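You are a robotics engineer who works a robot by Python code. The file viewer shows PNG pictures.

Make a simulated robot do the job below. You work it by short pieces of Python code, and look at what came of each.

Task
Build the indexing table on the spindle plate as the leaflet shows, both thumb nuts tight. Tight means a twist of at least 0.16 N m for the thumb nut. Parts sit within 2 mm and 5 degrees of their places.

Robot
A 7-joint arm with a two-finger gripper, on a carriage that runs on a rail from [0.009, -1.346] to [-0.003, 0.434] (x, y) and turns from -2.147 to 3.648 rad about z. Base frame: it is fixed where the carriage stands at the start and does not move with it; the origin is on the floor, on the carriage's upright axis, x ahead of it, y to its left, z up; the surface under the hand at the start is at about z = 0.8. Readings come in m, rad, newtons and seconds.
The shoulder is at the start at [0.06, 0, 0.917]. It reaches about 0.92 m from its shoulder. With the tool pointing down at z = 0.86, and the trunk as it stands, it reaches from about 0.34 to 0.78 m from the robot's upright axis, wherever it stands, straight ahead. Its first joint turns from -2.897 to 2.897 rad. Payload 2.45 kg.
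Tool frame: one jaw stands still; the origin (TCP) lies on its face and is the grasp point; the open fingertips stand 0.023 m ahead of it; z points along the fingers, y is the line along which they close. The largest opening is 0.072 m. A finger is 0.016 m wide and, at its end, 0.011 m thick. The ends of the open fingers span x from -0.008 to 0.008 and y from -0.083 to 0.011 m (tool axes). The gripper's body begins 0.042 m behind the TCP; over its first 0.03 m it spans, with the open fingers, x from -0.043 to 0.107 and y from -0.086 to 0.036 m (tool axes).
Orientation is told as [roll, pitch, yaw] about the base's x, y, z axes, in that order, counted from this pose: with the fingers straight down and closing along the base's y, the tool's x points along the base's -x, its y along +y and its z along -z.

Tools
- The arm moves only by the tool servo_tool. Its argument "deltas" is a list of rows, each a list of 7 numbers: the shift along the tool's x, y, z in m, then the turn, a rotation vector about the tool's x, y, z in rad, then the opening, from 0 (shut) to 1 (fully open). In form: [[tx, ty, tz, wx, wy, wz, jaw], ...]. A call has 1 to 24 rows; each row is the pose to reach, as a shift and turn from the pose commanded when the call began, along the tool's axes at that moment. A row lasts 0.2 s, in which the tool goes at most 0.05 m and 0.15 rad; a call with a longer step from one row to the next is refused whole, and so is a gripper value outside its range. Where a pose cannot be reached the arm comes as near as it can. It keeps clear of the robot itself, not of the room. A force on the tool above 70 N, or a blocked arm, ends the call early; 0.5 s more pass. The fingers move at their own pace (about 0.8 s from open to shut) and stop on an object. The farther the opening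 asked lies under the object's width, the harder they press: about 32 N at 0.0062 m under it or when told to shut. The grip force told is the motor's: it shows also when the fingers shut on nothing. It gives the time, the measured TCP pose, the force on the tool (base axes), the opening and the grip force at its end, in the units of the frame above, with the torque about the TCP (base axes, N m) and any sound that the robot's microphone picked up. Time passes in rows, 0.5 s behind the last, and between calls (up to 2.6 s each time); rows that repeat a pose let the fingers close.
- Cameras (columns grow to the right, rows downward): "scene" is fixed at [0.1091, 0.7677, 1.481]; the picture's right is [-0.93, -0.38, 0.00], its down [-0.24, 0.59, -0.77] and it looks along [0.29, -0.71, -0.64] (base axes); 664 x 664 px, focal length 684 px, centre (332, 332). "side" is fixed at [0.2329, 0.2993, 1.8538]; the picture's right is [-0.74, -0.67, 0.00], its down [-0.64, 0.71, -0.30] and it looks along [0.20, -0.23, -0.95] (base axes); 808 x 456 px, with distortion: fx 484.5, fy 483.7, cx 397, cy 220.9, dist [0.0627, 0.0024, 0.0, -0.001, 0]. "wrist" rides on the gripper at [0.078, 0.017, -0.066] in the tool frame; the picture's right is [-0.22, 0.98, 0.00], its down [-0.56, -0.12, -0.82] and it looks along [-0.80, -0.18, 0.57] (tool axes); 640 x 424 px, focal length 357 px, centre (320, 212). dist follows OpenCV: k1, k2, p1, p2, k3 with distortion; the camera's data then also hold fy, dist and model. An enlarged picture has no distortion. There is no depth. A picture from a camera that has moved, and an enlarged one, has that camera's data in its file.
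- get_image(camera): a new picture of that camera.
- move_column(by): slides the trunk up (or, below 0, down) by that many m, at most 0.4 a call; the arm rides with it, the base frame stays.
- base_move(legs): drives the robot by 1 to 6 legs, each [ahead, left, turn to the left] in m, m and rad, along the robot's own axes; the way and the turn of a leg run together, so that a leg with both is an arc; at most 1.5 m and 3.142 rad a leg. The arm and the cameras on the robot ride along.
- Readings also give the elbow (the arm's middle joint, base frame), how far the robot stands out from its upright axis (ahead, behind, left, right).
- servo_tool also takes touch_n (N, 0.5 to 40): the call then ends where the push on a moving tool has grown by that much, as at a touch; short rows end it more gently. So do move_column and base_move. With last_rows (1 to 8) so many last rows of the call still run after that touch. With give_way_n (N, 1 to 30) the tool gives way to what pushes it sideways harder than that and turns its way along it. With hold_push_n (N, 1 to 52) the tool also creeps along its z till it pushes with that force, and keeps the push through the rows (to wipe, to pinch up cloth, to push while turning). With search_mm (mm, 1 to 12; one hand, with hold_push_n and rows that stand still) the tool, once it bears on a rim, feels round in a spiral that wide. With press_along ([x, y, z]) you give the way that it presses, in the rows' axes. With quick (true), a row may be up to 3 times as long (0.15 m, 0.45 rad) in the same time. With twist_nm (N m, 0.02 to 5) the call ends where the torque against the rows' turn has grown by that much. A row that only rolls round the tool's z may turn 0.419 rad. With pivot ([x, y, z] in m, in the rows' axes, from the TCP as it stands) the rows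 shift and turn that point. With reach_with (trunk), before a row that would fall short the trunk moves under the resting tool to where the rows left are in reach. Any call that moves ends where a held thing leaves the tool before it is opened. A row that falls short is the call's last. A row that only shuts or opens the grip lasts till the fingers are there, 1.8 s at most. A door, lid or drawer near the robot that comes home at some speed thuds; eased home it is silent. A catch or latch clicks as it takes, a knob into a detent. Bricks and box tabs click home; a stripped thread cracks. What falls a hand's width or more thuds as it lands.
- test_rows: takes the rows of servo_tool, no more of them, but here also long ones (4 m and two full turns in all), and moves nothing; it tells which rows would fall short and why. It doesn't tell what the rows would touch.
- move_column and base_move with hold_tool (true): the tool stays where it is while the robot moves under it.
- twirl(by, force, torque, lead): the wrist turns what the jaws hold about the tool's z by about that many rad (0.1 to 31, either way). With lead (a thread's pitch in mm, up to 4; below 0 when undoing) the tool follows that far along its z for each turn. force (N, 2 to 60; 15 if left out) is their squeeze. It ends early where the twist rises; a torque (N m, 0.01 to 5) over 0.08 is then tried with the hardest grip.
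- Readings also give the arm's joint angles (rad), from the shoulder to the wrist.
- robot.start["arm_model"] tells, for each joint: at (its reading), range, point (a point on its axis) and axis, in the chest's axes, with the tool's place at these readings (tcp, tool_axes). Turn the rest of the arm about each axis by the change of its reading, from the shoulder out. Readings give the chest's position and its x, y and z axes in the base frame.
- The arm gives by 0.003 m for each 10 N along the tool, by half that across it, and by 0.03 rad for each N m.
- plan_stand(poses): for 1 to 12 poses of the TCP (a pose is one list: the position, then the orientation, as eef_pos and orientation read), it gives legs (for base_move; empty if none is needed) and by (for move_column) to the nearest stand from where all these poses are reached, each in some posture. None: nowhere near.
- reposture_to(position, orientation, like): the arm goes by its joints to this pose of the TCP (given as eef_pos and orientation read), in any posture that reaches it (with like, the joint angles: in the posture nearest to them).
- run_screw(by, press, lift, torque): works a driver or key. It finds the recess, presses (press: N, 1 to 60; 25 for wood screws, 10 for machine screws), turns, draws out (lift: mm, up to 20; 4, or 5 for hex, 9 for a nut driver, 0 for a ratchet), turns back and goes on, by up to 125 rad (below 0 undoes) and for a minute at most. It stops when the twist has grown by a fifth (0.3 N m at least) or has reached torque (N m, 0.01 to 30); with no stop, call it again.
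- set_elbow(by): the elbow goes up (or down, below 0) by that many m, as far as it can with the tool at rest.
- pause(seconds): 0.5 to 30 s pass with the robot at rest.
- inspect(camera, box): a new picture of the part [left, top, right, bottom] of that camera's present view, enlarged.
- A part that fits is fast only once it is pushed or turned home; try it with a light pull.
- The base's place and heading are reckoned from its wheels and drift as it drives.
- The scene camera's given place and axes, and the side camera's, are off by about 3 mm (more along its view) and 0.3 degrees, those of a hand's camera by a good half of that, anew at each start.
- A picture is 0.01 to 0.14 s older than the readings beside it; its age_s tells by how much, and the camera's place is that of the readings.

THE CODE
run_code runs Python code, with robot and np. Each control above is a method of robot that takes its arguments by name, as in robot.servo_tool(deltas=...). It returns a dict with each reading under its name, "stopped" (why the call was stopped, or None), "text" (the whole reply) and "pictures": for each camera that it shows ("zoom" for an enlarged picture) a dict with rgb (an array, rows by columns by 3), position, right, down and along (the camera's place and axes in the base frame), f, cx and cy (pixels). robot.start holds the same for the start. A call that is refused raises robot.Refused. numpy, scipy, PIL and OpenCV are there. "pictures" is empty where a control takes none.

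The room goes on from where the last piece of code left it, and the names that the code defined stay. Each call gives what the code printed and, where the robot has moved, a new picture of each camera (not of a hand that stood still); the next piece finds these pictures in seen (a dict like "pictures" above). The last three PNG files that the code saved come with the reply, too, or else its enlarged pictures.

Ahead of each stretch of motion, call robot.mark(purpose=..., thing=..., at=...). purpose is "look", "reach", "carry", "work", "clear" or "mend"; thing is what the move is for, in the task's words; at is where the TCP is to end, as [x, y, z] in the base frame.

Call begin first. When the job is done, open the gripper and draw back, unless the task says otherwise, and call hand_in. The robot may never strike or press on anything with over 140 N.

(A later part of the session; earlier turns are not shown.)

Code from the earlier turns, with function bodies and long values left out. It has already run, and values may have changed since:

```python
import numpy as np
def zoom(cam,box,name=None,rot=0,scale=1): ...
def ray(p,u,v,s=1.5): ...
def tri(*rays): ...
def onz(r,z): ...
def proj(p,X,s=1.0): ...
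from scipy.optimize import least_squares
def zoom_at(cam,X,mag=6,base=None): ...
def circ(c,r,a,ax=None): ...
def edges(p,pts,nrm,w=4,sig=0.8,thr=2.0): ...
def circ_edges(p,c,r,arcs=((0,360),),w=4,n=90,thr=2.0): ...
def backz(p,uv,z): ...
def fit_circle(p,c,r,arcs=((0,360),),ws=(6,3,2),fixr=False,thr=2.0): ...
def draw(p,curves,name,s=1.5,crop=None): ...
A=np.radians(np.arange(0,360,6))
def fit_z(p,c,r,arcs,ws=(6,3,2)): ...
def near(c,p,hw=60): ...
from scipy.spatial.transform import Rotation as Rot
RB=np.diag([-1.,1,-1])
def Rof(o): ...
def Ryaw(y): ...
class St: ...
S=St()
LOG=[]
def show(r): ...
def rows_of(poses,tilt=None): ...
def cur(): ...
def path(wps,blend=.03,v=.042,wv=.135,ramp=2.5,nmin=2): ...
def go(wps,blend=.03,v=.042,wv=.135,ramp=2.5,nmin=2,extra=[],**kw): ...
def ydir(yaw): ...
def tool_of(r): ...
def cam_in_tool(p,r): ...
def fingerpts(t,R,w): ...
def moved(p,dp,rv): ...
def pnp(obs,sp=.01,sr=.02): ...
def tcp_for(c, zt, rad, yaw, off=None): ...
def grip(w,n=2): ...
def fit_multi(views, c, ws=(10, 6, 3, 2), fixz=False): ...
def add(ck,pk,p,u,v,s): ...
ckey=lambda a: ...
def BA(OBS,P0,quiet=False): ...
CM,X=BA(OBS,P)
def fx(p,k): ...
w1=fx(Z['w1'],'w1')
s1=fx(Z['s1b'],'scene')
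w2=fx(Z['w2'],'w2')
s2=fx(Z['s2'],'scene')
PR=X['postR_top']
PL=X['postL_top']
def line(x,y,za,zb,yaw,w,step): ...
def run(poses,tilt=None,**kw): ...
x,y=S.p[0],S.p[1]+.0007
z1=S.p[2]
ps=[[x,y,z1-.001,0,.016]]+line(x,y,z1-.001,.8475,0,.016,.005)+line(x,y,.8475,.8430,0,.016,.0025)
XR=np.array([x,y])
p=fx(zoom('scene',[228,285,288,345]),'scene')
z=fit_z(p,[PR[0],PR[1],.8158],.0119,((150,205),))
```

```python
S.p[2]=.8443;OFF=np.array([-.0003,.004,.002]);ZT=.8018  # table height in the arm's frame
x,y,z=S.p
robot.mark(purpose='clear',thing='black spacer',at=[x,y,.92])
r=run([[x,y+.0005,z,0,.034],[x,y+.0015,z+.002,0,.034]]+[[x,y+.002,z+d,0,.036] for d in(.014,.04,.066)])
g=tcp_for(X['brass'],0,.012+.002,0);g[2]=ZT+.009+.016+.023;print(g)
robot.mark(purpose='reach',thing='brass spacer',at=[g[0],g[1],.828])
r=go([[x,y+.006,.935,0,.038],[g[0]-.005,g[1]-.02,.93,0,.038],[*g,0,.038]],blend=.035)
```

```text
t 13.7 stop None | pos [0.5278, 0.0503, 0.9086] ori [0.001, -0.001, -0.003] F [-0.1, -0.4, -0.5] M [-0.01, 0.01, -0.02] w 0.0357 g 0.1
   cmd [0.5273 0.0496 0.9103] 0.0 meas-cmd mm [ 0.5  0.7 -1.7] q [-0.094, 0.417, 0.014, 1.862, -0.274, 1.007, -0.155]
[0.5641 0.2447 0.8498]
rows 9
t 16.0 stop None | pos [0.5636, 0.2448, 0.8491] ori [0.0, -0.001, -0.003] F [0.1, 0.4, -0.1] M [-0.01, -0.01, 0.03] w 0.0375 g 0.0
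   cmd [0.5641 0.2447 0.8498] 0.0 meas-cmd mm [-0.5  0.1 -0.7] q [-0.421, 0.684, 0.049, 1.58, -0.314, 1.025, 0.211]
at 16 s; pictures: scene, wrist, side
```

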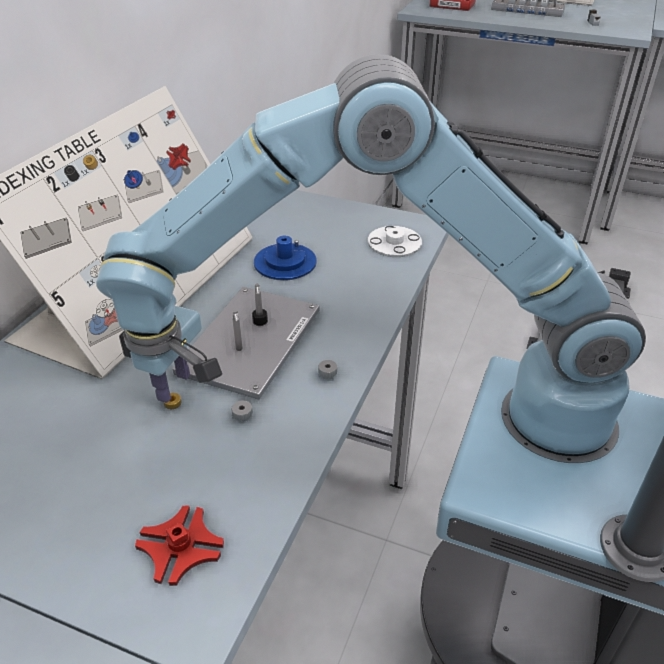

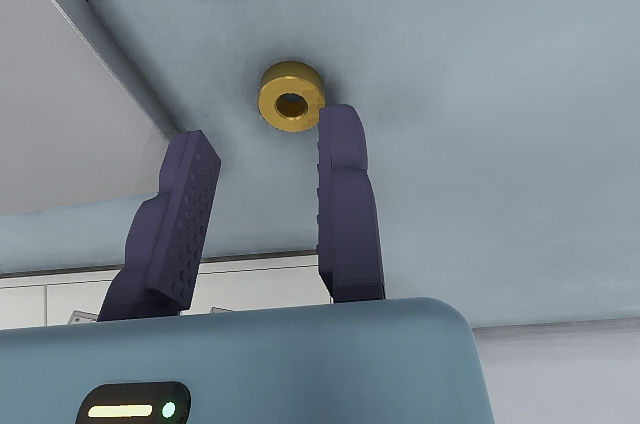

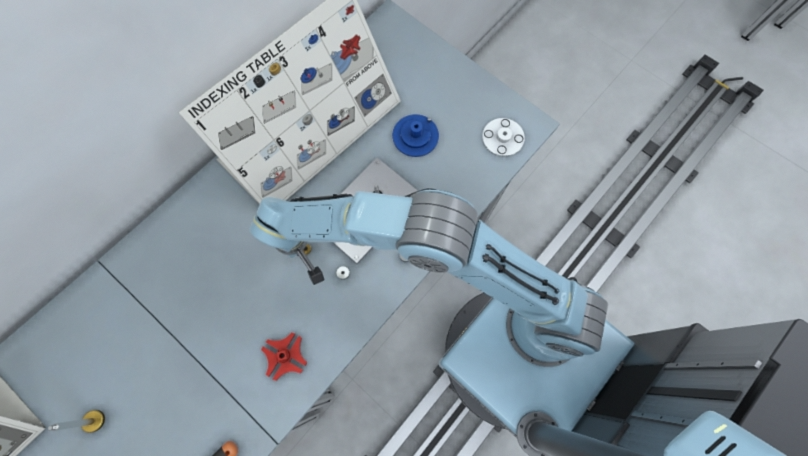

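```python
for a,b in(((317,440),(626,424)),((847,341),(506,570))):
    t_=tri(ray(w2,*a,2),ray(s2,*b));print(t_,t_[0]-w2['position'])
print(tri(ray(w1,775,428,2),ray(s1,396,596))[0]-w1['position'])
def camR(p): return np.array([p['right'],p['down'],p['along']]).T
RC=Rot.from_matrix([RB.T@camR(fx(robot.start['pictures']['wrist'],'w0')),RB.T@camR(w1),RB.T@camR(w2)]).mean().as_matrix();print(RC)
TC=np.array([.0763,.0155,-.0642])
def wcam(p,t=None,R=None):
    # wrist picture placed by a given tool pose (default: the commanded one)
    t=S.p if t is None else t;R=S.R if R is None else R;q=dict(p);M=R@RC
    q['position']=t+R@TC;q['right'],q['down'],q['along']=M.T;return q
p=wcam(zoom('wrist',[230,50,370,143]));s=fx(zoom('scene',[140,360,200,420]),'scene')
c,rr,res,n=fit_circle(p,[S.p[0],S.p[1]-.014,ZT+.009],.0116,arcs=((130,420),),ws=(14,8,4,2));print(c,rr,res,n,(c-S.p)*1000)
ch,rh,res,n=fit_circle(p,c,.006,ws=(6,4,2));print(ch,rh,res,n,(ch-S.p)*1000)
draw(p,[circ(c,rr,A),circ(ch,rh,A),fingerpts(S.p,S.R,.0375)],'a.png',2)
draw(s,[fingerpts(S.p+OFF,S.R,.0375),circ(X['brass'],.0118,A)],'b.png',1.5)
```

```text
(array([0.5164, 0.0294, 0.9014]), [1.7799672720847954e-05, 1.779967272095343e-05]) [ 0.0685 -0.0399 -0.0876]
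(array([0.5161, 0.0536, 0.9015]), [3.979440292261459e-05, 3.979440292252219e-05]) [ 0.0682 -0.0156 -0.0875]
[ 0.0683 -0.0147 -0.0868]
[[-0.2164 -0.5606 -0.7993]
 [ 0.9763 -0.1247 -0.1768]
 [-0.0006 -0.8187  0.5743]]
[0.5648 0.2316 0.8108] 0.011714986450267924 6.334256284144454e-05 21 [  0.7123 -13.1057 -39.    ]
[0.5652 0.2321 0.8108] 0.005843589612192368 4.639210973319489e-05 31 [  1.0761 -12.5934 -39.    ]
at 16 s; pictures: a.png, b.png
```

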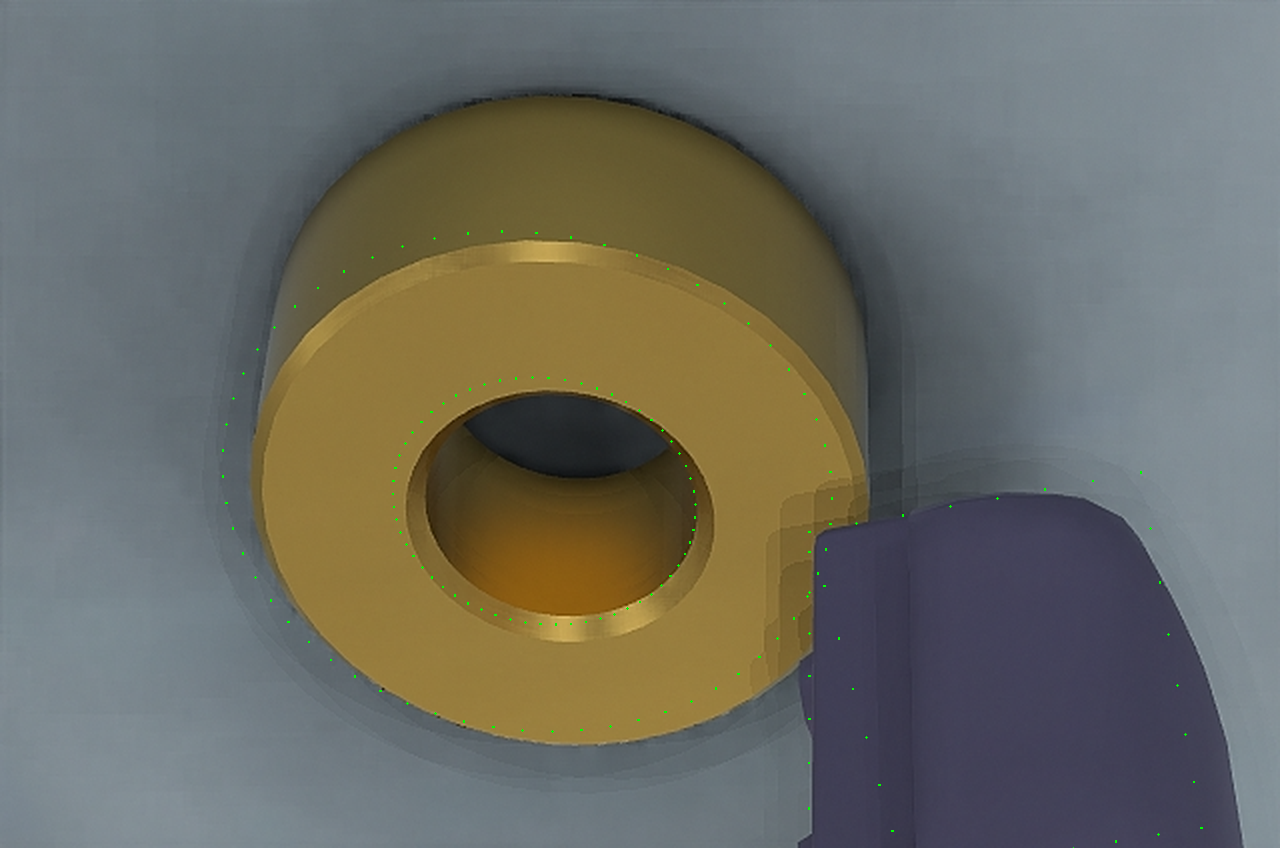

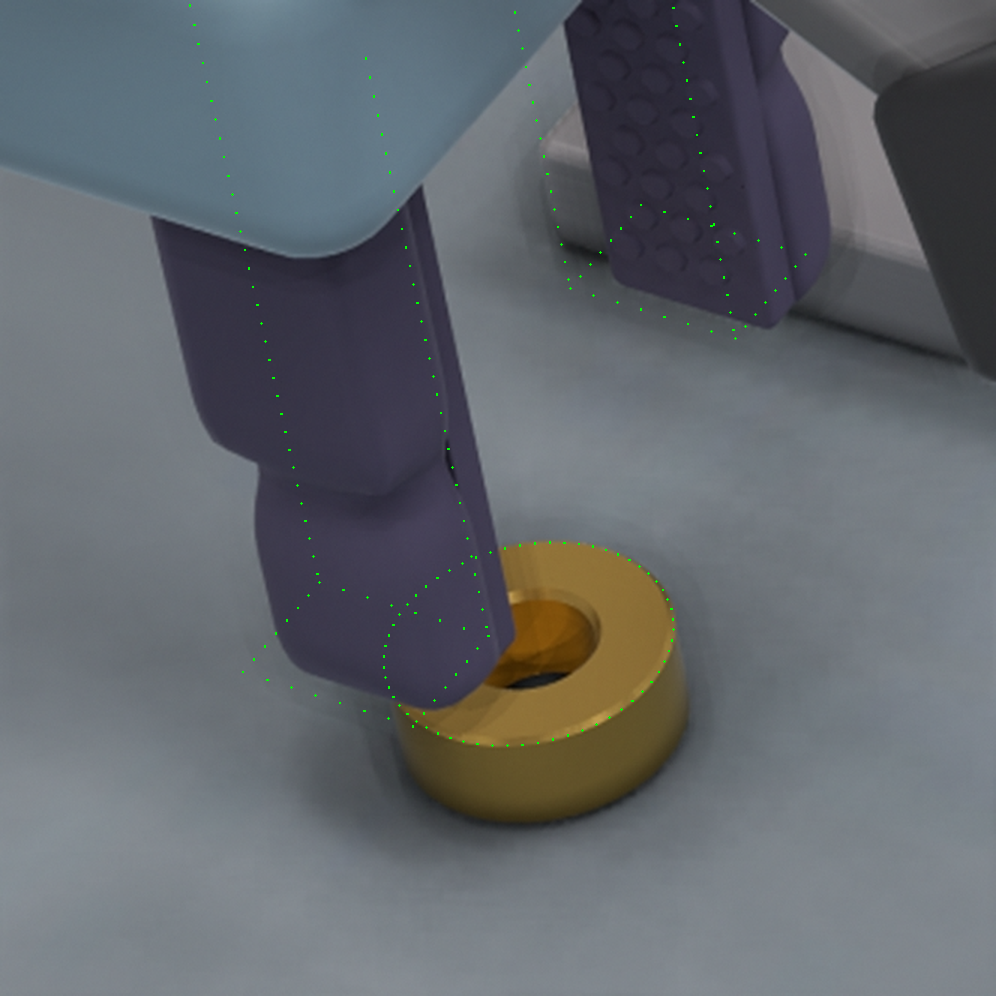

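```python
FIXC=np.array([.0080,.0003,.023])
def locate(wobs,sobs,R=None):
    # wobs: (wrist pic, world point, u,v,s); sobs: (fixed pic, tool point,u,v,s) -> TCP in the cameras' world frame
    R=S.R if R is None else R;rays=[]
    for p,Xw,u,v_,s_ in wobs:
        o,d=ray(wcam(p,np.zeros(3),R),u,v_,s_);rays.append((np.array(Xw)-o,d))
    for p,Xt,u,v_,s_ in sobs:
        o,d=ray(p,u,v_,s_);rays.append((o-R@np.array(Xt),d))
    return tri(*rays)
t,e=locate([(p,X['brass'],560,516,2)],[(s,FIXC,514,637,1.5),(s,[.008,-.0385,.023],772,329,1.5),(s,[-.008,-.0385,.023],616,282,1.5)])
print(t,e,'off',t-S.p,'brass rel',(X['brass']-t)*1000)
q=wcam(p,t);draw(q,[circ(X['brass'],.0116,A),circ(X['brass']-[0,0,.009],.0119,A),circ(X['brass'],.006,A)],'a.png',2)
```

```text
[0.562  0.2469 0.851 ] [6.44660295795539e-05, 0.0004224410872709012, 0.00017158428745970615, 0.0006276367836706607] off [-0.0021  0.0022  0.0012] brass rel [  1.8337 -12.2125 -39.1387]
at 16 s; pictures: a.png
```

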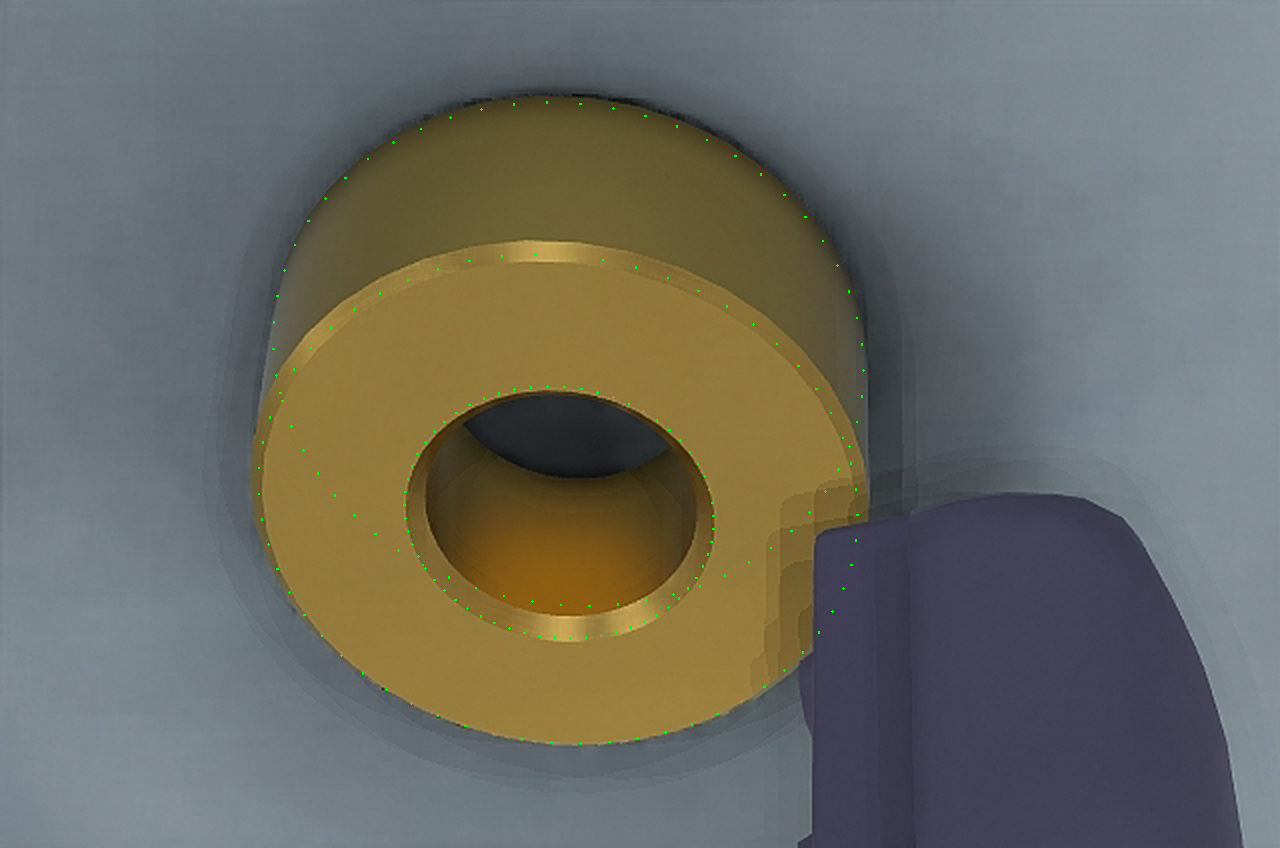

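```python
g=np.array([S.p[0]+.0016,S.p[1]+.0012,.8277])
r=go([[g[0],g[1],g[2]+.012,0,.036],[*g,0,.034]],blend=.005,v=.015,ramp=1.5,extra=[[*g,0,.016]]*2)
if r['stopped'] is None and .019<r['gripper_width']<.026:
    h=np.array([.5270,.1178,.9164])
    robot.mark(purpose='carry',thing='brass spacer',at=[h[0],h[1],.844])
    r=go([[g[0],g[1],.925,0,.016],[h[0],h[1],h[2]+.022,0,.016],[*h,0,.016]],blend=.04,v=.035)
```

```text
rows 5
t 17.9 stop None | pos [0.5651, 0.2464, 0.8252] ori [0.0, -0.001, -0.004] F [-0.3, 0.9, -0.6] M [0.01, 0.05, -0.02] w 0.0224 g 31.6
   cmd [0.5657 0.2459 0.8277] 0.0 meas-cmd mm [-0.6  0.5 -2.5] q [-0.422, 0.719, 0.049, 1.587, -0.302, 0.976, 0.23]
rows 10
t 20.4 stop None | pos [0.5264, 0.1184, 0.918] ori [0.0, -0.001, -0.004] F [0.1, 0.8, -0.2] M [0.02, 0.06, -0.01] w 0.0224 g 31.1
   cmd [0.527  0.1178 0.9164] 0.0 meas-cmd mm [-0.6  0.6  1.6] q [-0.229, 0.428, 0.028, 1.812, -0.297, 1.054, -0.019]
at 20 s; pictures: scene, wrist, side
```

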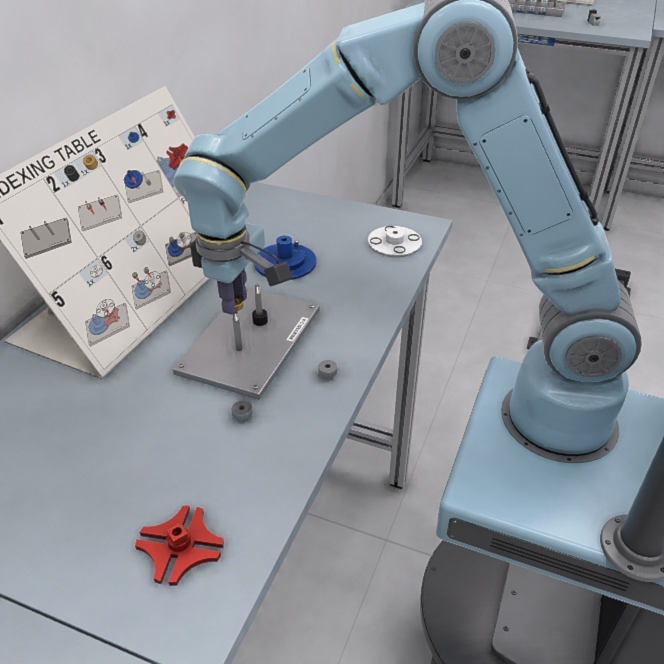

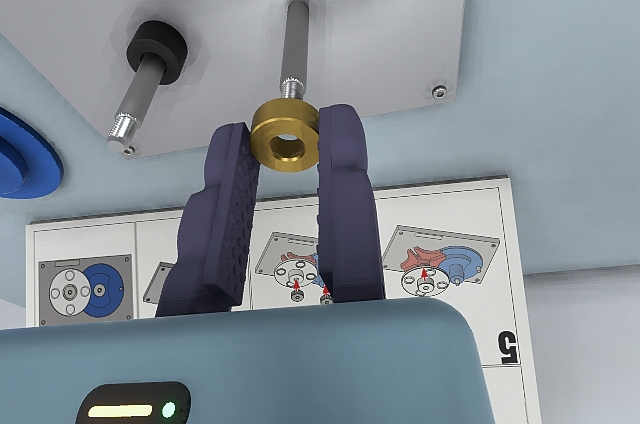

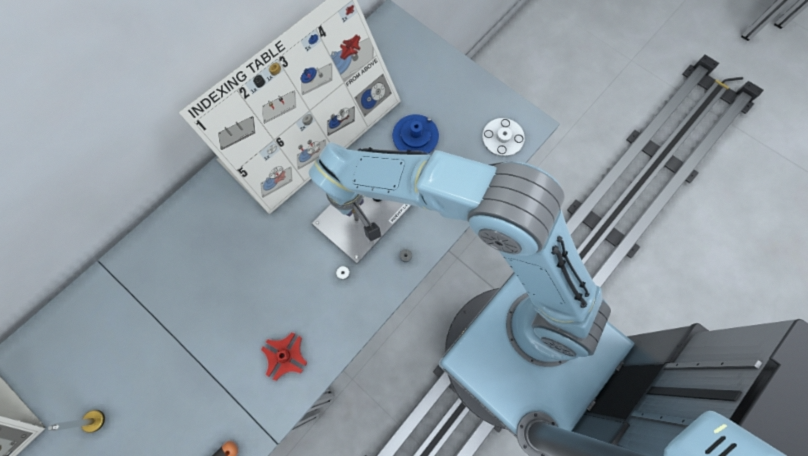

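```python
p=zoom('wrist',[205,60,375,180],'a.png',0,2)
s=fx(zoom('scene',[205,275,265,335],'b.png',0,1.5),'scene')
pb=zoom('wrist',[90,90,210,170],'c.png',0,2)
```

```text
at 20 s; pictures: a.png, b.png, c.png
```

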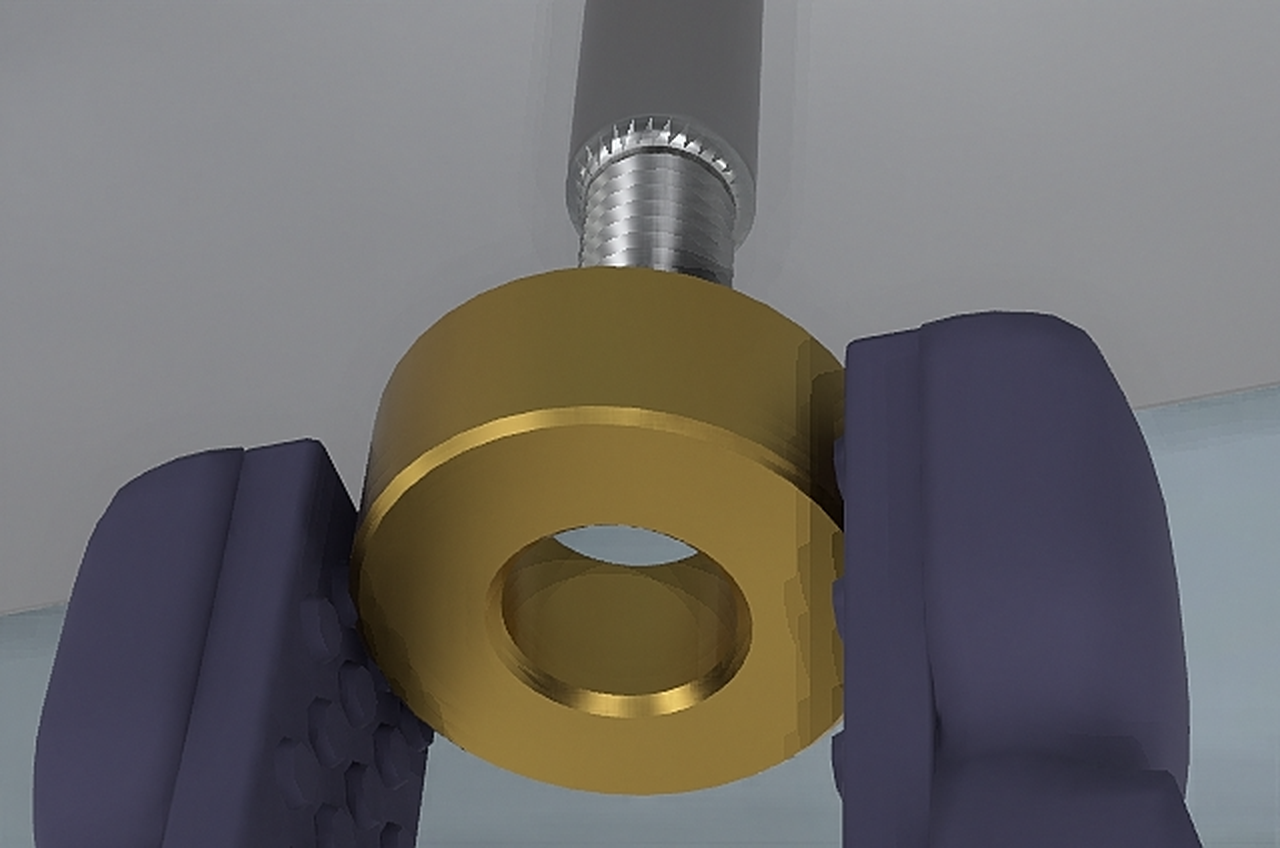

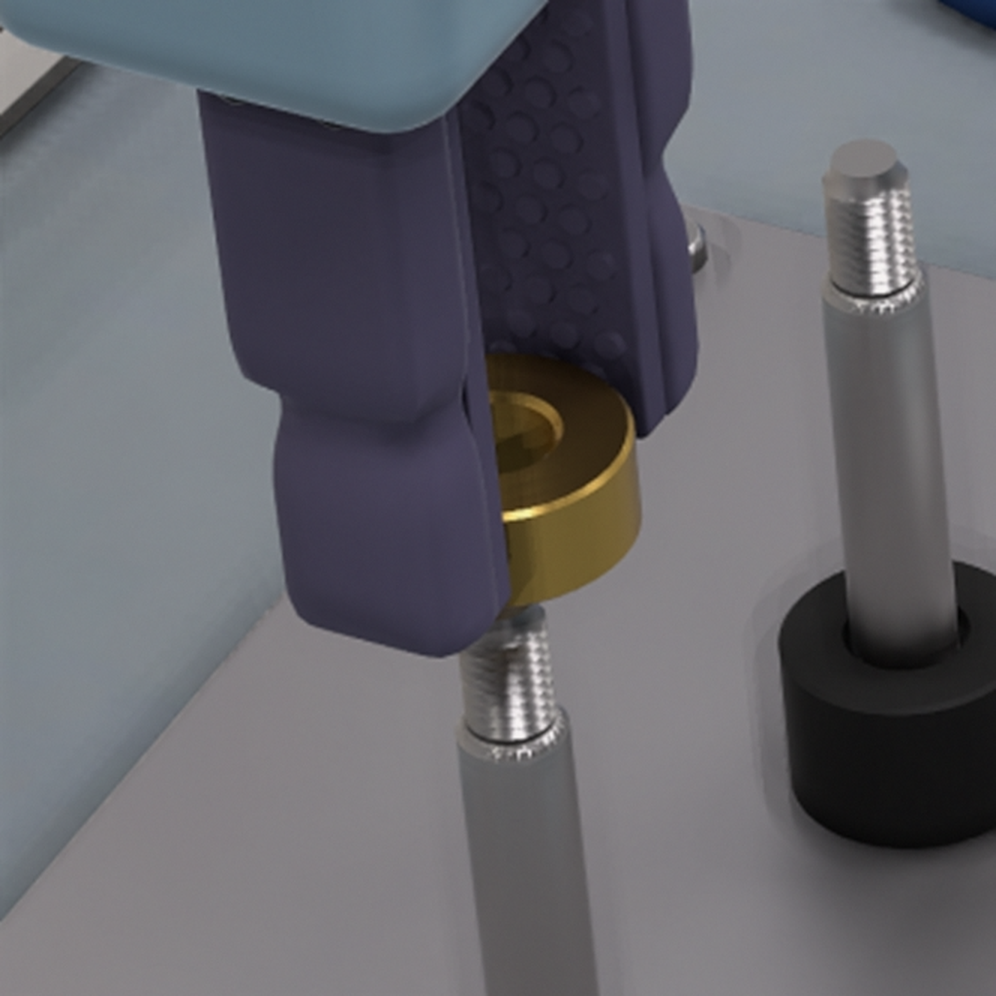

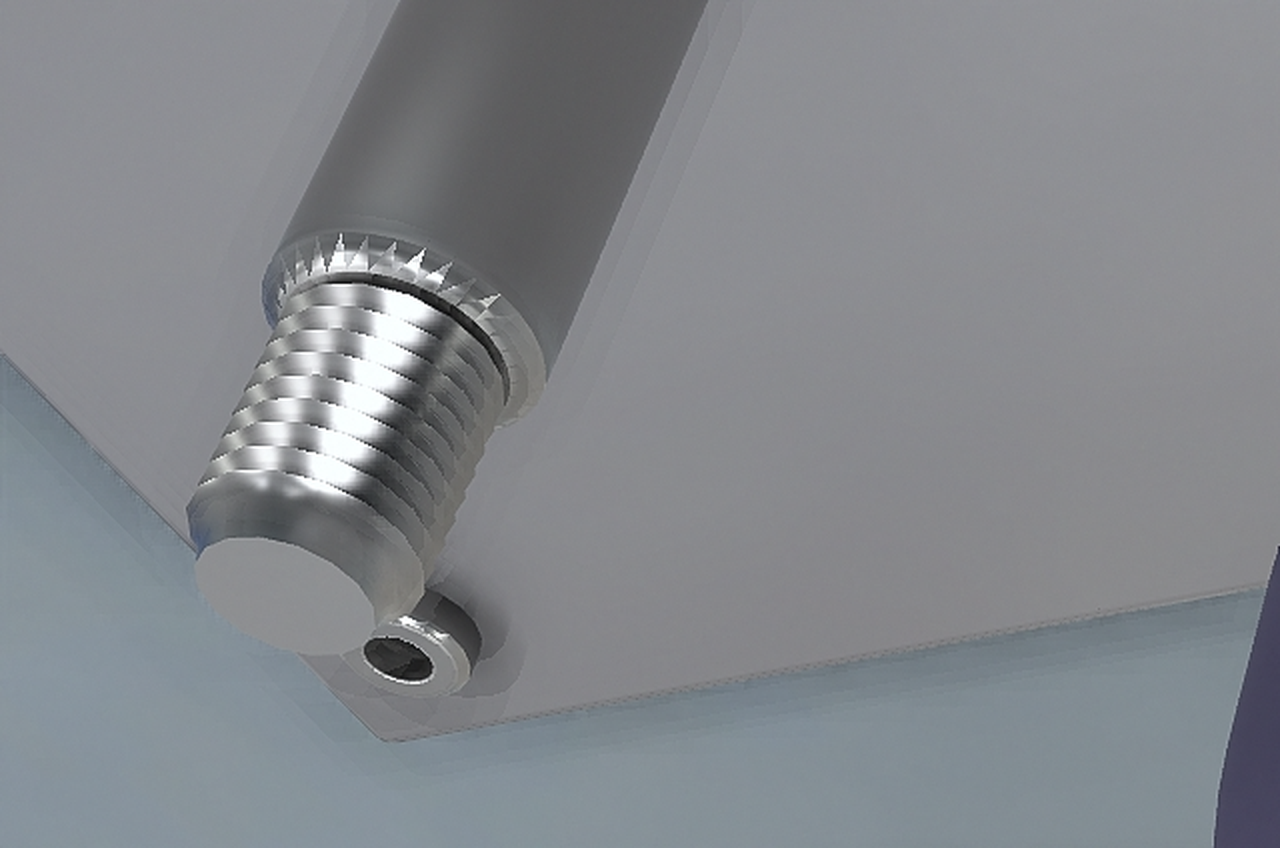

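```python
def wpose(wobs,sobs=(),sr=.003):
    # full TCP pose (world frame) from wrist sightings of world points and fixed-camera sightings of tool points
    t0=S.p+OFF
    def f(v):
        R=Rot.from_rotvec(v[3:]).as_matrix()@S.R;t=t0+v[:3];e=[]
        for p,Xw,u,v_,s_ in wobs:
            o,d=ray(wcam(p,t,R),u,v_,s_);y=np.array(Xw)-o;e+=list((y-d*(y@d))/.00015)
        for p,Xt,u,v_,s_ in sobs:
            o,d=ray(p,u,v_,s_);y=t+R@np.array(Xt)-o;e+=list((y-d*(y@d))/.0003)
        return np.r_[e,v[:3]/.004,v[3:]/sr]
    s_=least_squares(f,np.zeros(6),x_scale=1e-3);v=s_.x
    print('tcp',t0+v[:3],'off',(t0+v[:3]-S.p)*1000,'rot',v[3:],'res',np.round(np.linalg.norm(s_.fun[:-6].reshape(-1,3),axis=1)*.15,2))
    return t0+v[:3],Rot.from_rotvec(v[3:]).as_matrix()@S.R
t,R=wpose([(p,X['postL_sh'],660,196,2),(pb,PR,285,595,2),(pb,X['postR_sh'],404,335,2),(pb,X['s_farR'],398,659,2)],[(s,FIXC,509,598,1.5),(s,[.008,-.0238,.023],644,437,1.5)])
q=wcam(p,t,R);c0,e=tri(ray(q,619,620,2),ray(s,494,437));print(c0,e)
c,res,n=fit_multi([(q,0,.0115,((-50,50),)),(q,-.0088,.0119,((130,220),)),(s,-.0003,.0118,((130,260),)),(s,-.0088,.0119,((140,200),))],c0,ws=(6,4,2));print(c,res,n,'offset mm',(c-PL)*1000,'tool',R.T@(c-t))
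draw(q,[circ(c,.0115,A),circ(c-[0,0,.0088],.0119,A),circ(X['postL_sh'],.005,A),circ(c,.006,A)],'a.png',2)
draw(s,[circ(c,.0117,A),circ(c-[0,0,.0088],.0119,A),circ(X['postL_sh'],.005,A),circ(X['postR_sh'],.005,A)],'b.png',1.5)
```

```text
tcp [0.525  0.1217 0.9206] off [-1.9992  3.8695  4.1724] rot [-0.0006  0.0012 -0.0036] res [0.05 0.11 0.07 0.02 0.11 0.13]
[0.5247 0.1097 0.9037] [0.0001313567748245165, 0.00013135677482430528]
[0.5244 0.1101 0.9041] 5.1968208595003576e-05 [13, 28, 43, 11] offset mm [-1.4941  0.2267 18.1665] tool [ 0.0006 -0.0116  0.0165]
at 20 s; pictures: a.png, b.png
```

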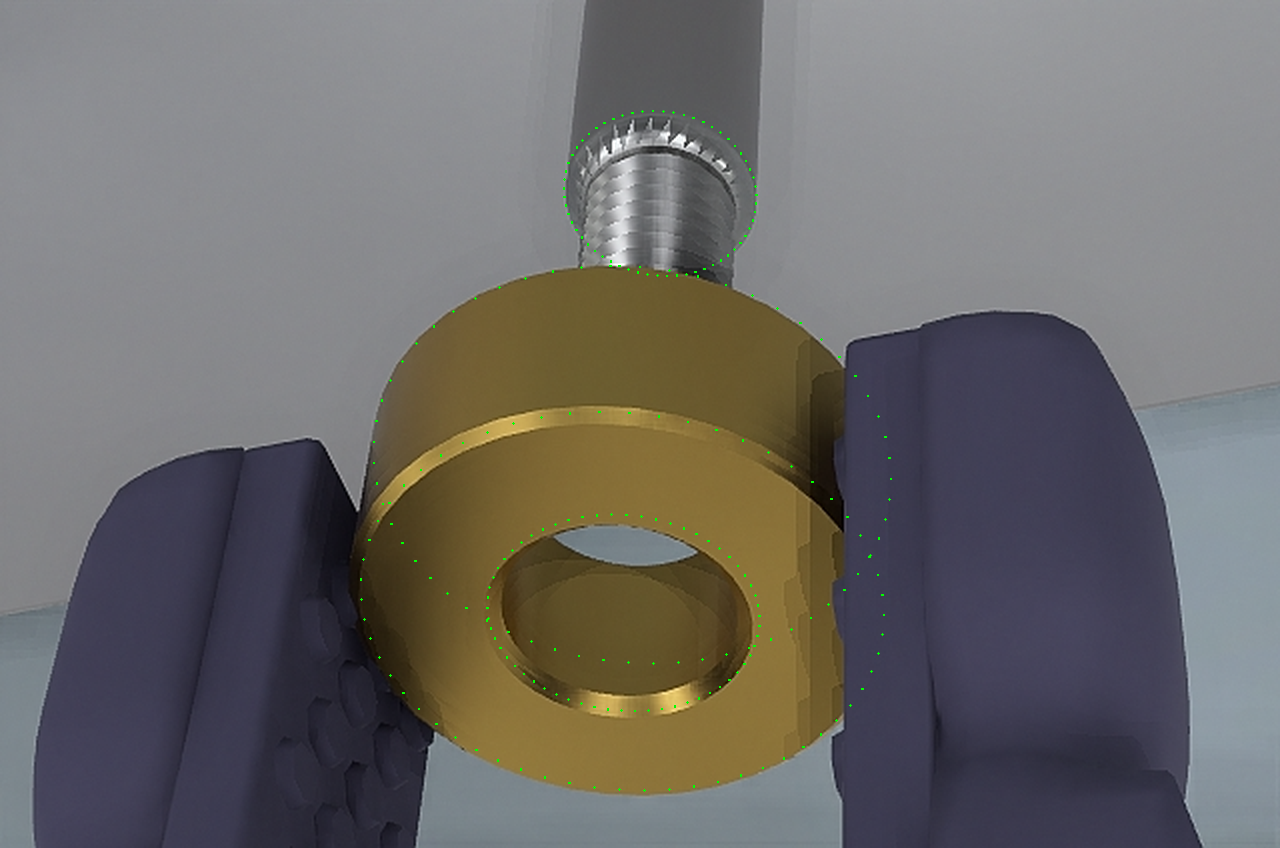

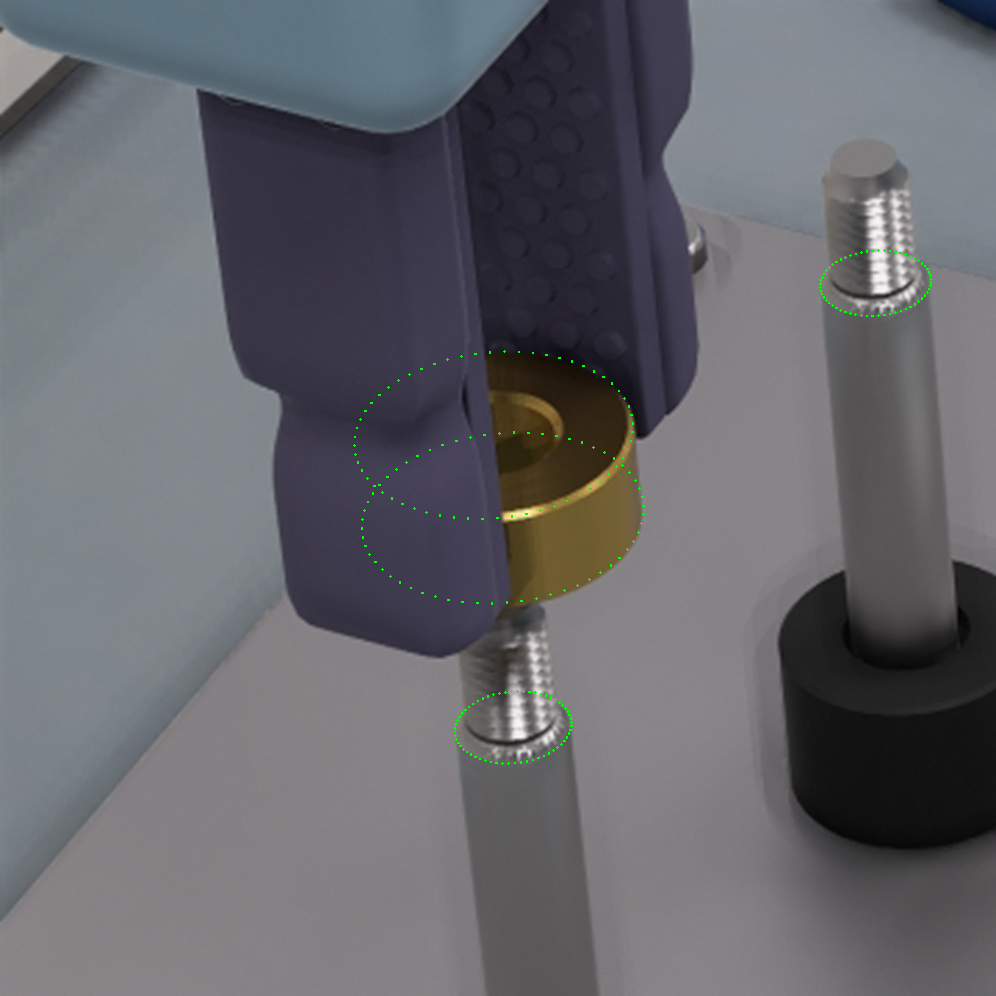

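```python
x,y=S.p[0]+.0012,S.p[1]+.0001;z0=S.p[2]
ps=[[x,y,z0-.003,0,.016]]+line(x,y,z0-.003,z0-.070,0,.016,.005)+line(x,y,z0-.070,z0-.074,0,.016,.002)
r=run(ps,touch_n=12);XL=np.array([x,y])
```

```text
t 24.4 stop None | pos [0.5284, 0.1187, 0.8431] ori [0.001, 0.0, -0.004] F [-0.1, 1.8, 1.4] M [0.02, 0.0, -0.04] w 0.0224 g 31.1
   cmd [0.5282 0.1179 0.8424] 0.0 meas-cmd mm [0.2 0.8 0.7] q [-0.227, 0.541, 0.028, 1.888, -0.236, 0.829, 0.051]
at 24 s; pictures: scene, wrist, side
```

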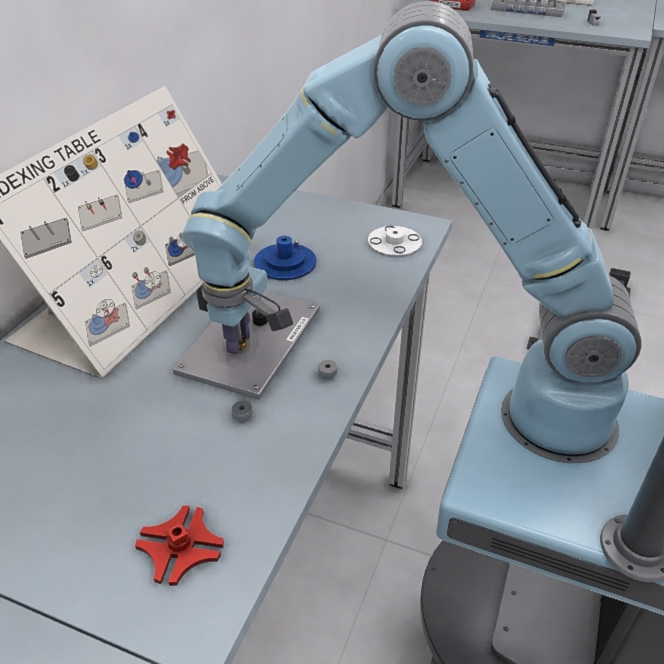

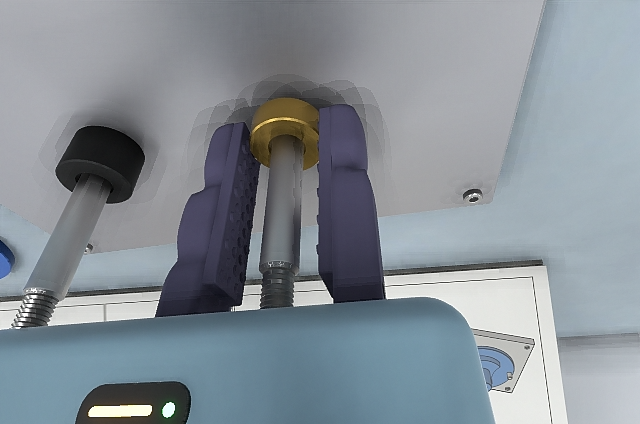

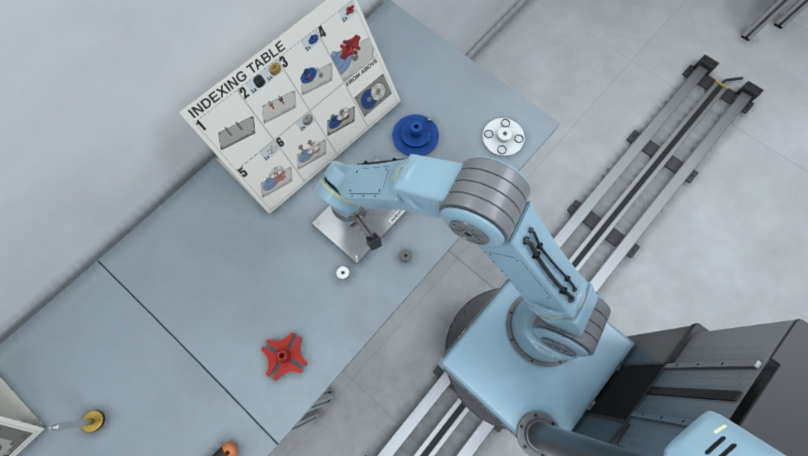

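```python
x,y,z=S.p;OFF=np.array([-.001,.004,.0025])
robot.mark(purpose='clear',thing='brass spacer',at=[x,y,.92])
r=run([[x,y+.0005,z,0,.034],[x,y+.0015,z+.002,0,.034]]+[[x,y+.002,z+d,0,.036] for d in(.014,.042,.07)])
YB=-np.pi/2
g=tcp_for(X['blue'],.8503+.012,.014+.003,YB);print(g)
robot.mark(purpose='reach',thing='blue driver',at=[g[0],g[1],.847])
r=go([[x+.002,y-.004,.94,-.1,.038],[g[0],g[1]+.01,.935,YB+.12,.044],[*g,YB,.044]],blend=.035)
```

```text
t 26.7 stop None | pos [0.5266, 0.1177, 0.9117] ori [0.001, -0.001, -0.004] F [0.0, 0.4, 0.2] M [-0.02, 0.0, 0.02] w 0.0367 g 0.0
   cmd [0.5282 0.1199 0.9124] 0.0 meas-cmd mm [-1.6 -2.2 -0.7] q [-0.229, 0.438, 0.028, 1.813, -0.291, 1.04, -0.016]
[ 0.5865 -0.1436  0.8828]
rows 15
t 30.3 stop None | pos [0.5861, -0.1433, 0.8833] ori [0.003, 0.0, -1.57] F [0.1, 0.0, -0.9] M [-0.03, 0.0, 0.0] w 0.0439 g 0.1
   cmd [ 0.5865 -0.1436  0.8828] -1.5708 meas-cmd mm [-0.4  0.3  0.5] q [0.017, 0.635, -0.38, 1.607, -0.026, 1.114, 0.777]
at 30 s; pictures: scene, wrist, side
```

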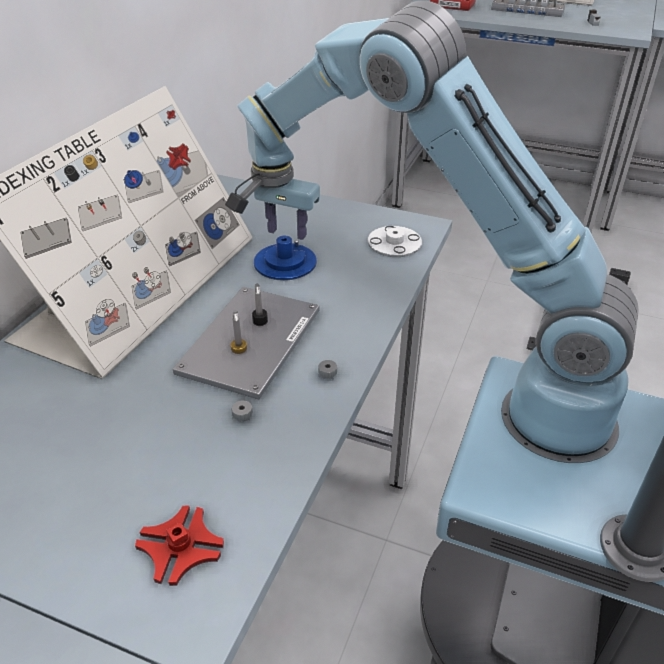

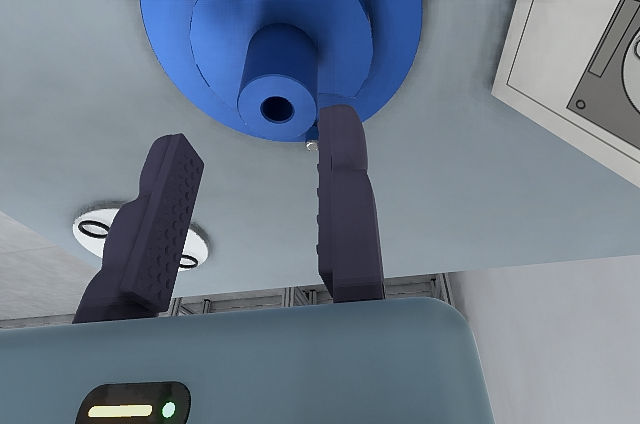

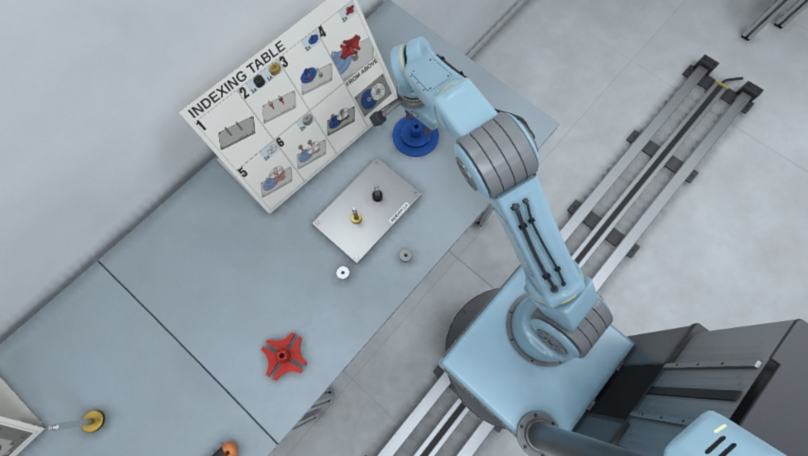

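```python
s0=fx(zoom('scene',[212,280,288,356]),'scene')
draw(s0,[circ([PL[0],PL[1],.8153],.0119,A),circ([PR[0],PR[1],.8153],.0119,A)],'a.png',1.5)
p=zoom('wrist',[200,50,370,163],'b.png',0,2)
s=fx(zoom('scene',[250,200,325,275],'c.png',0,1.5),'scene')
```

```text
at 30 s; pictures: a.png, b.png, c.png
```

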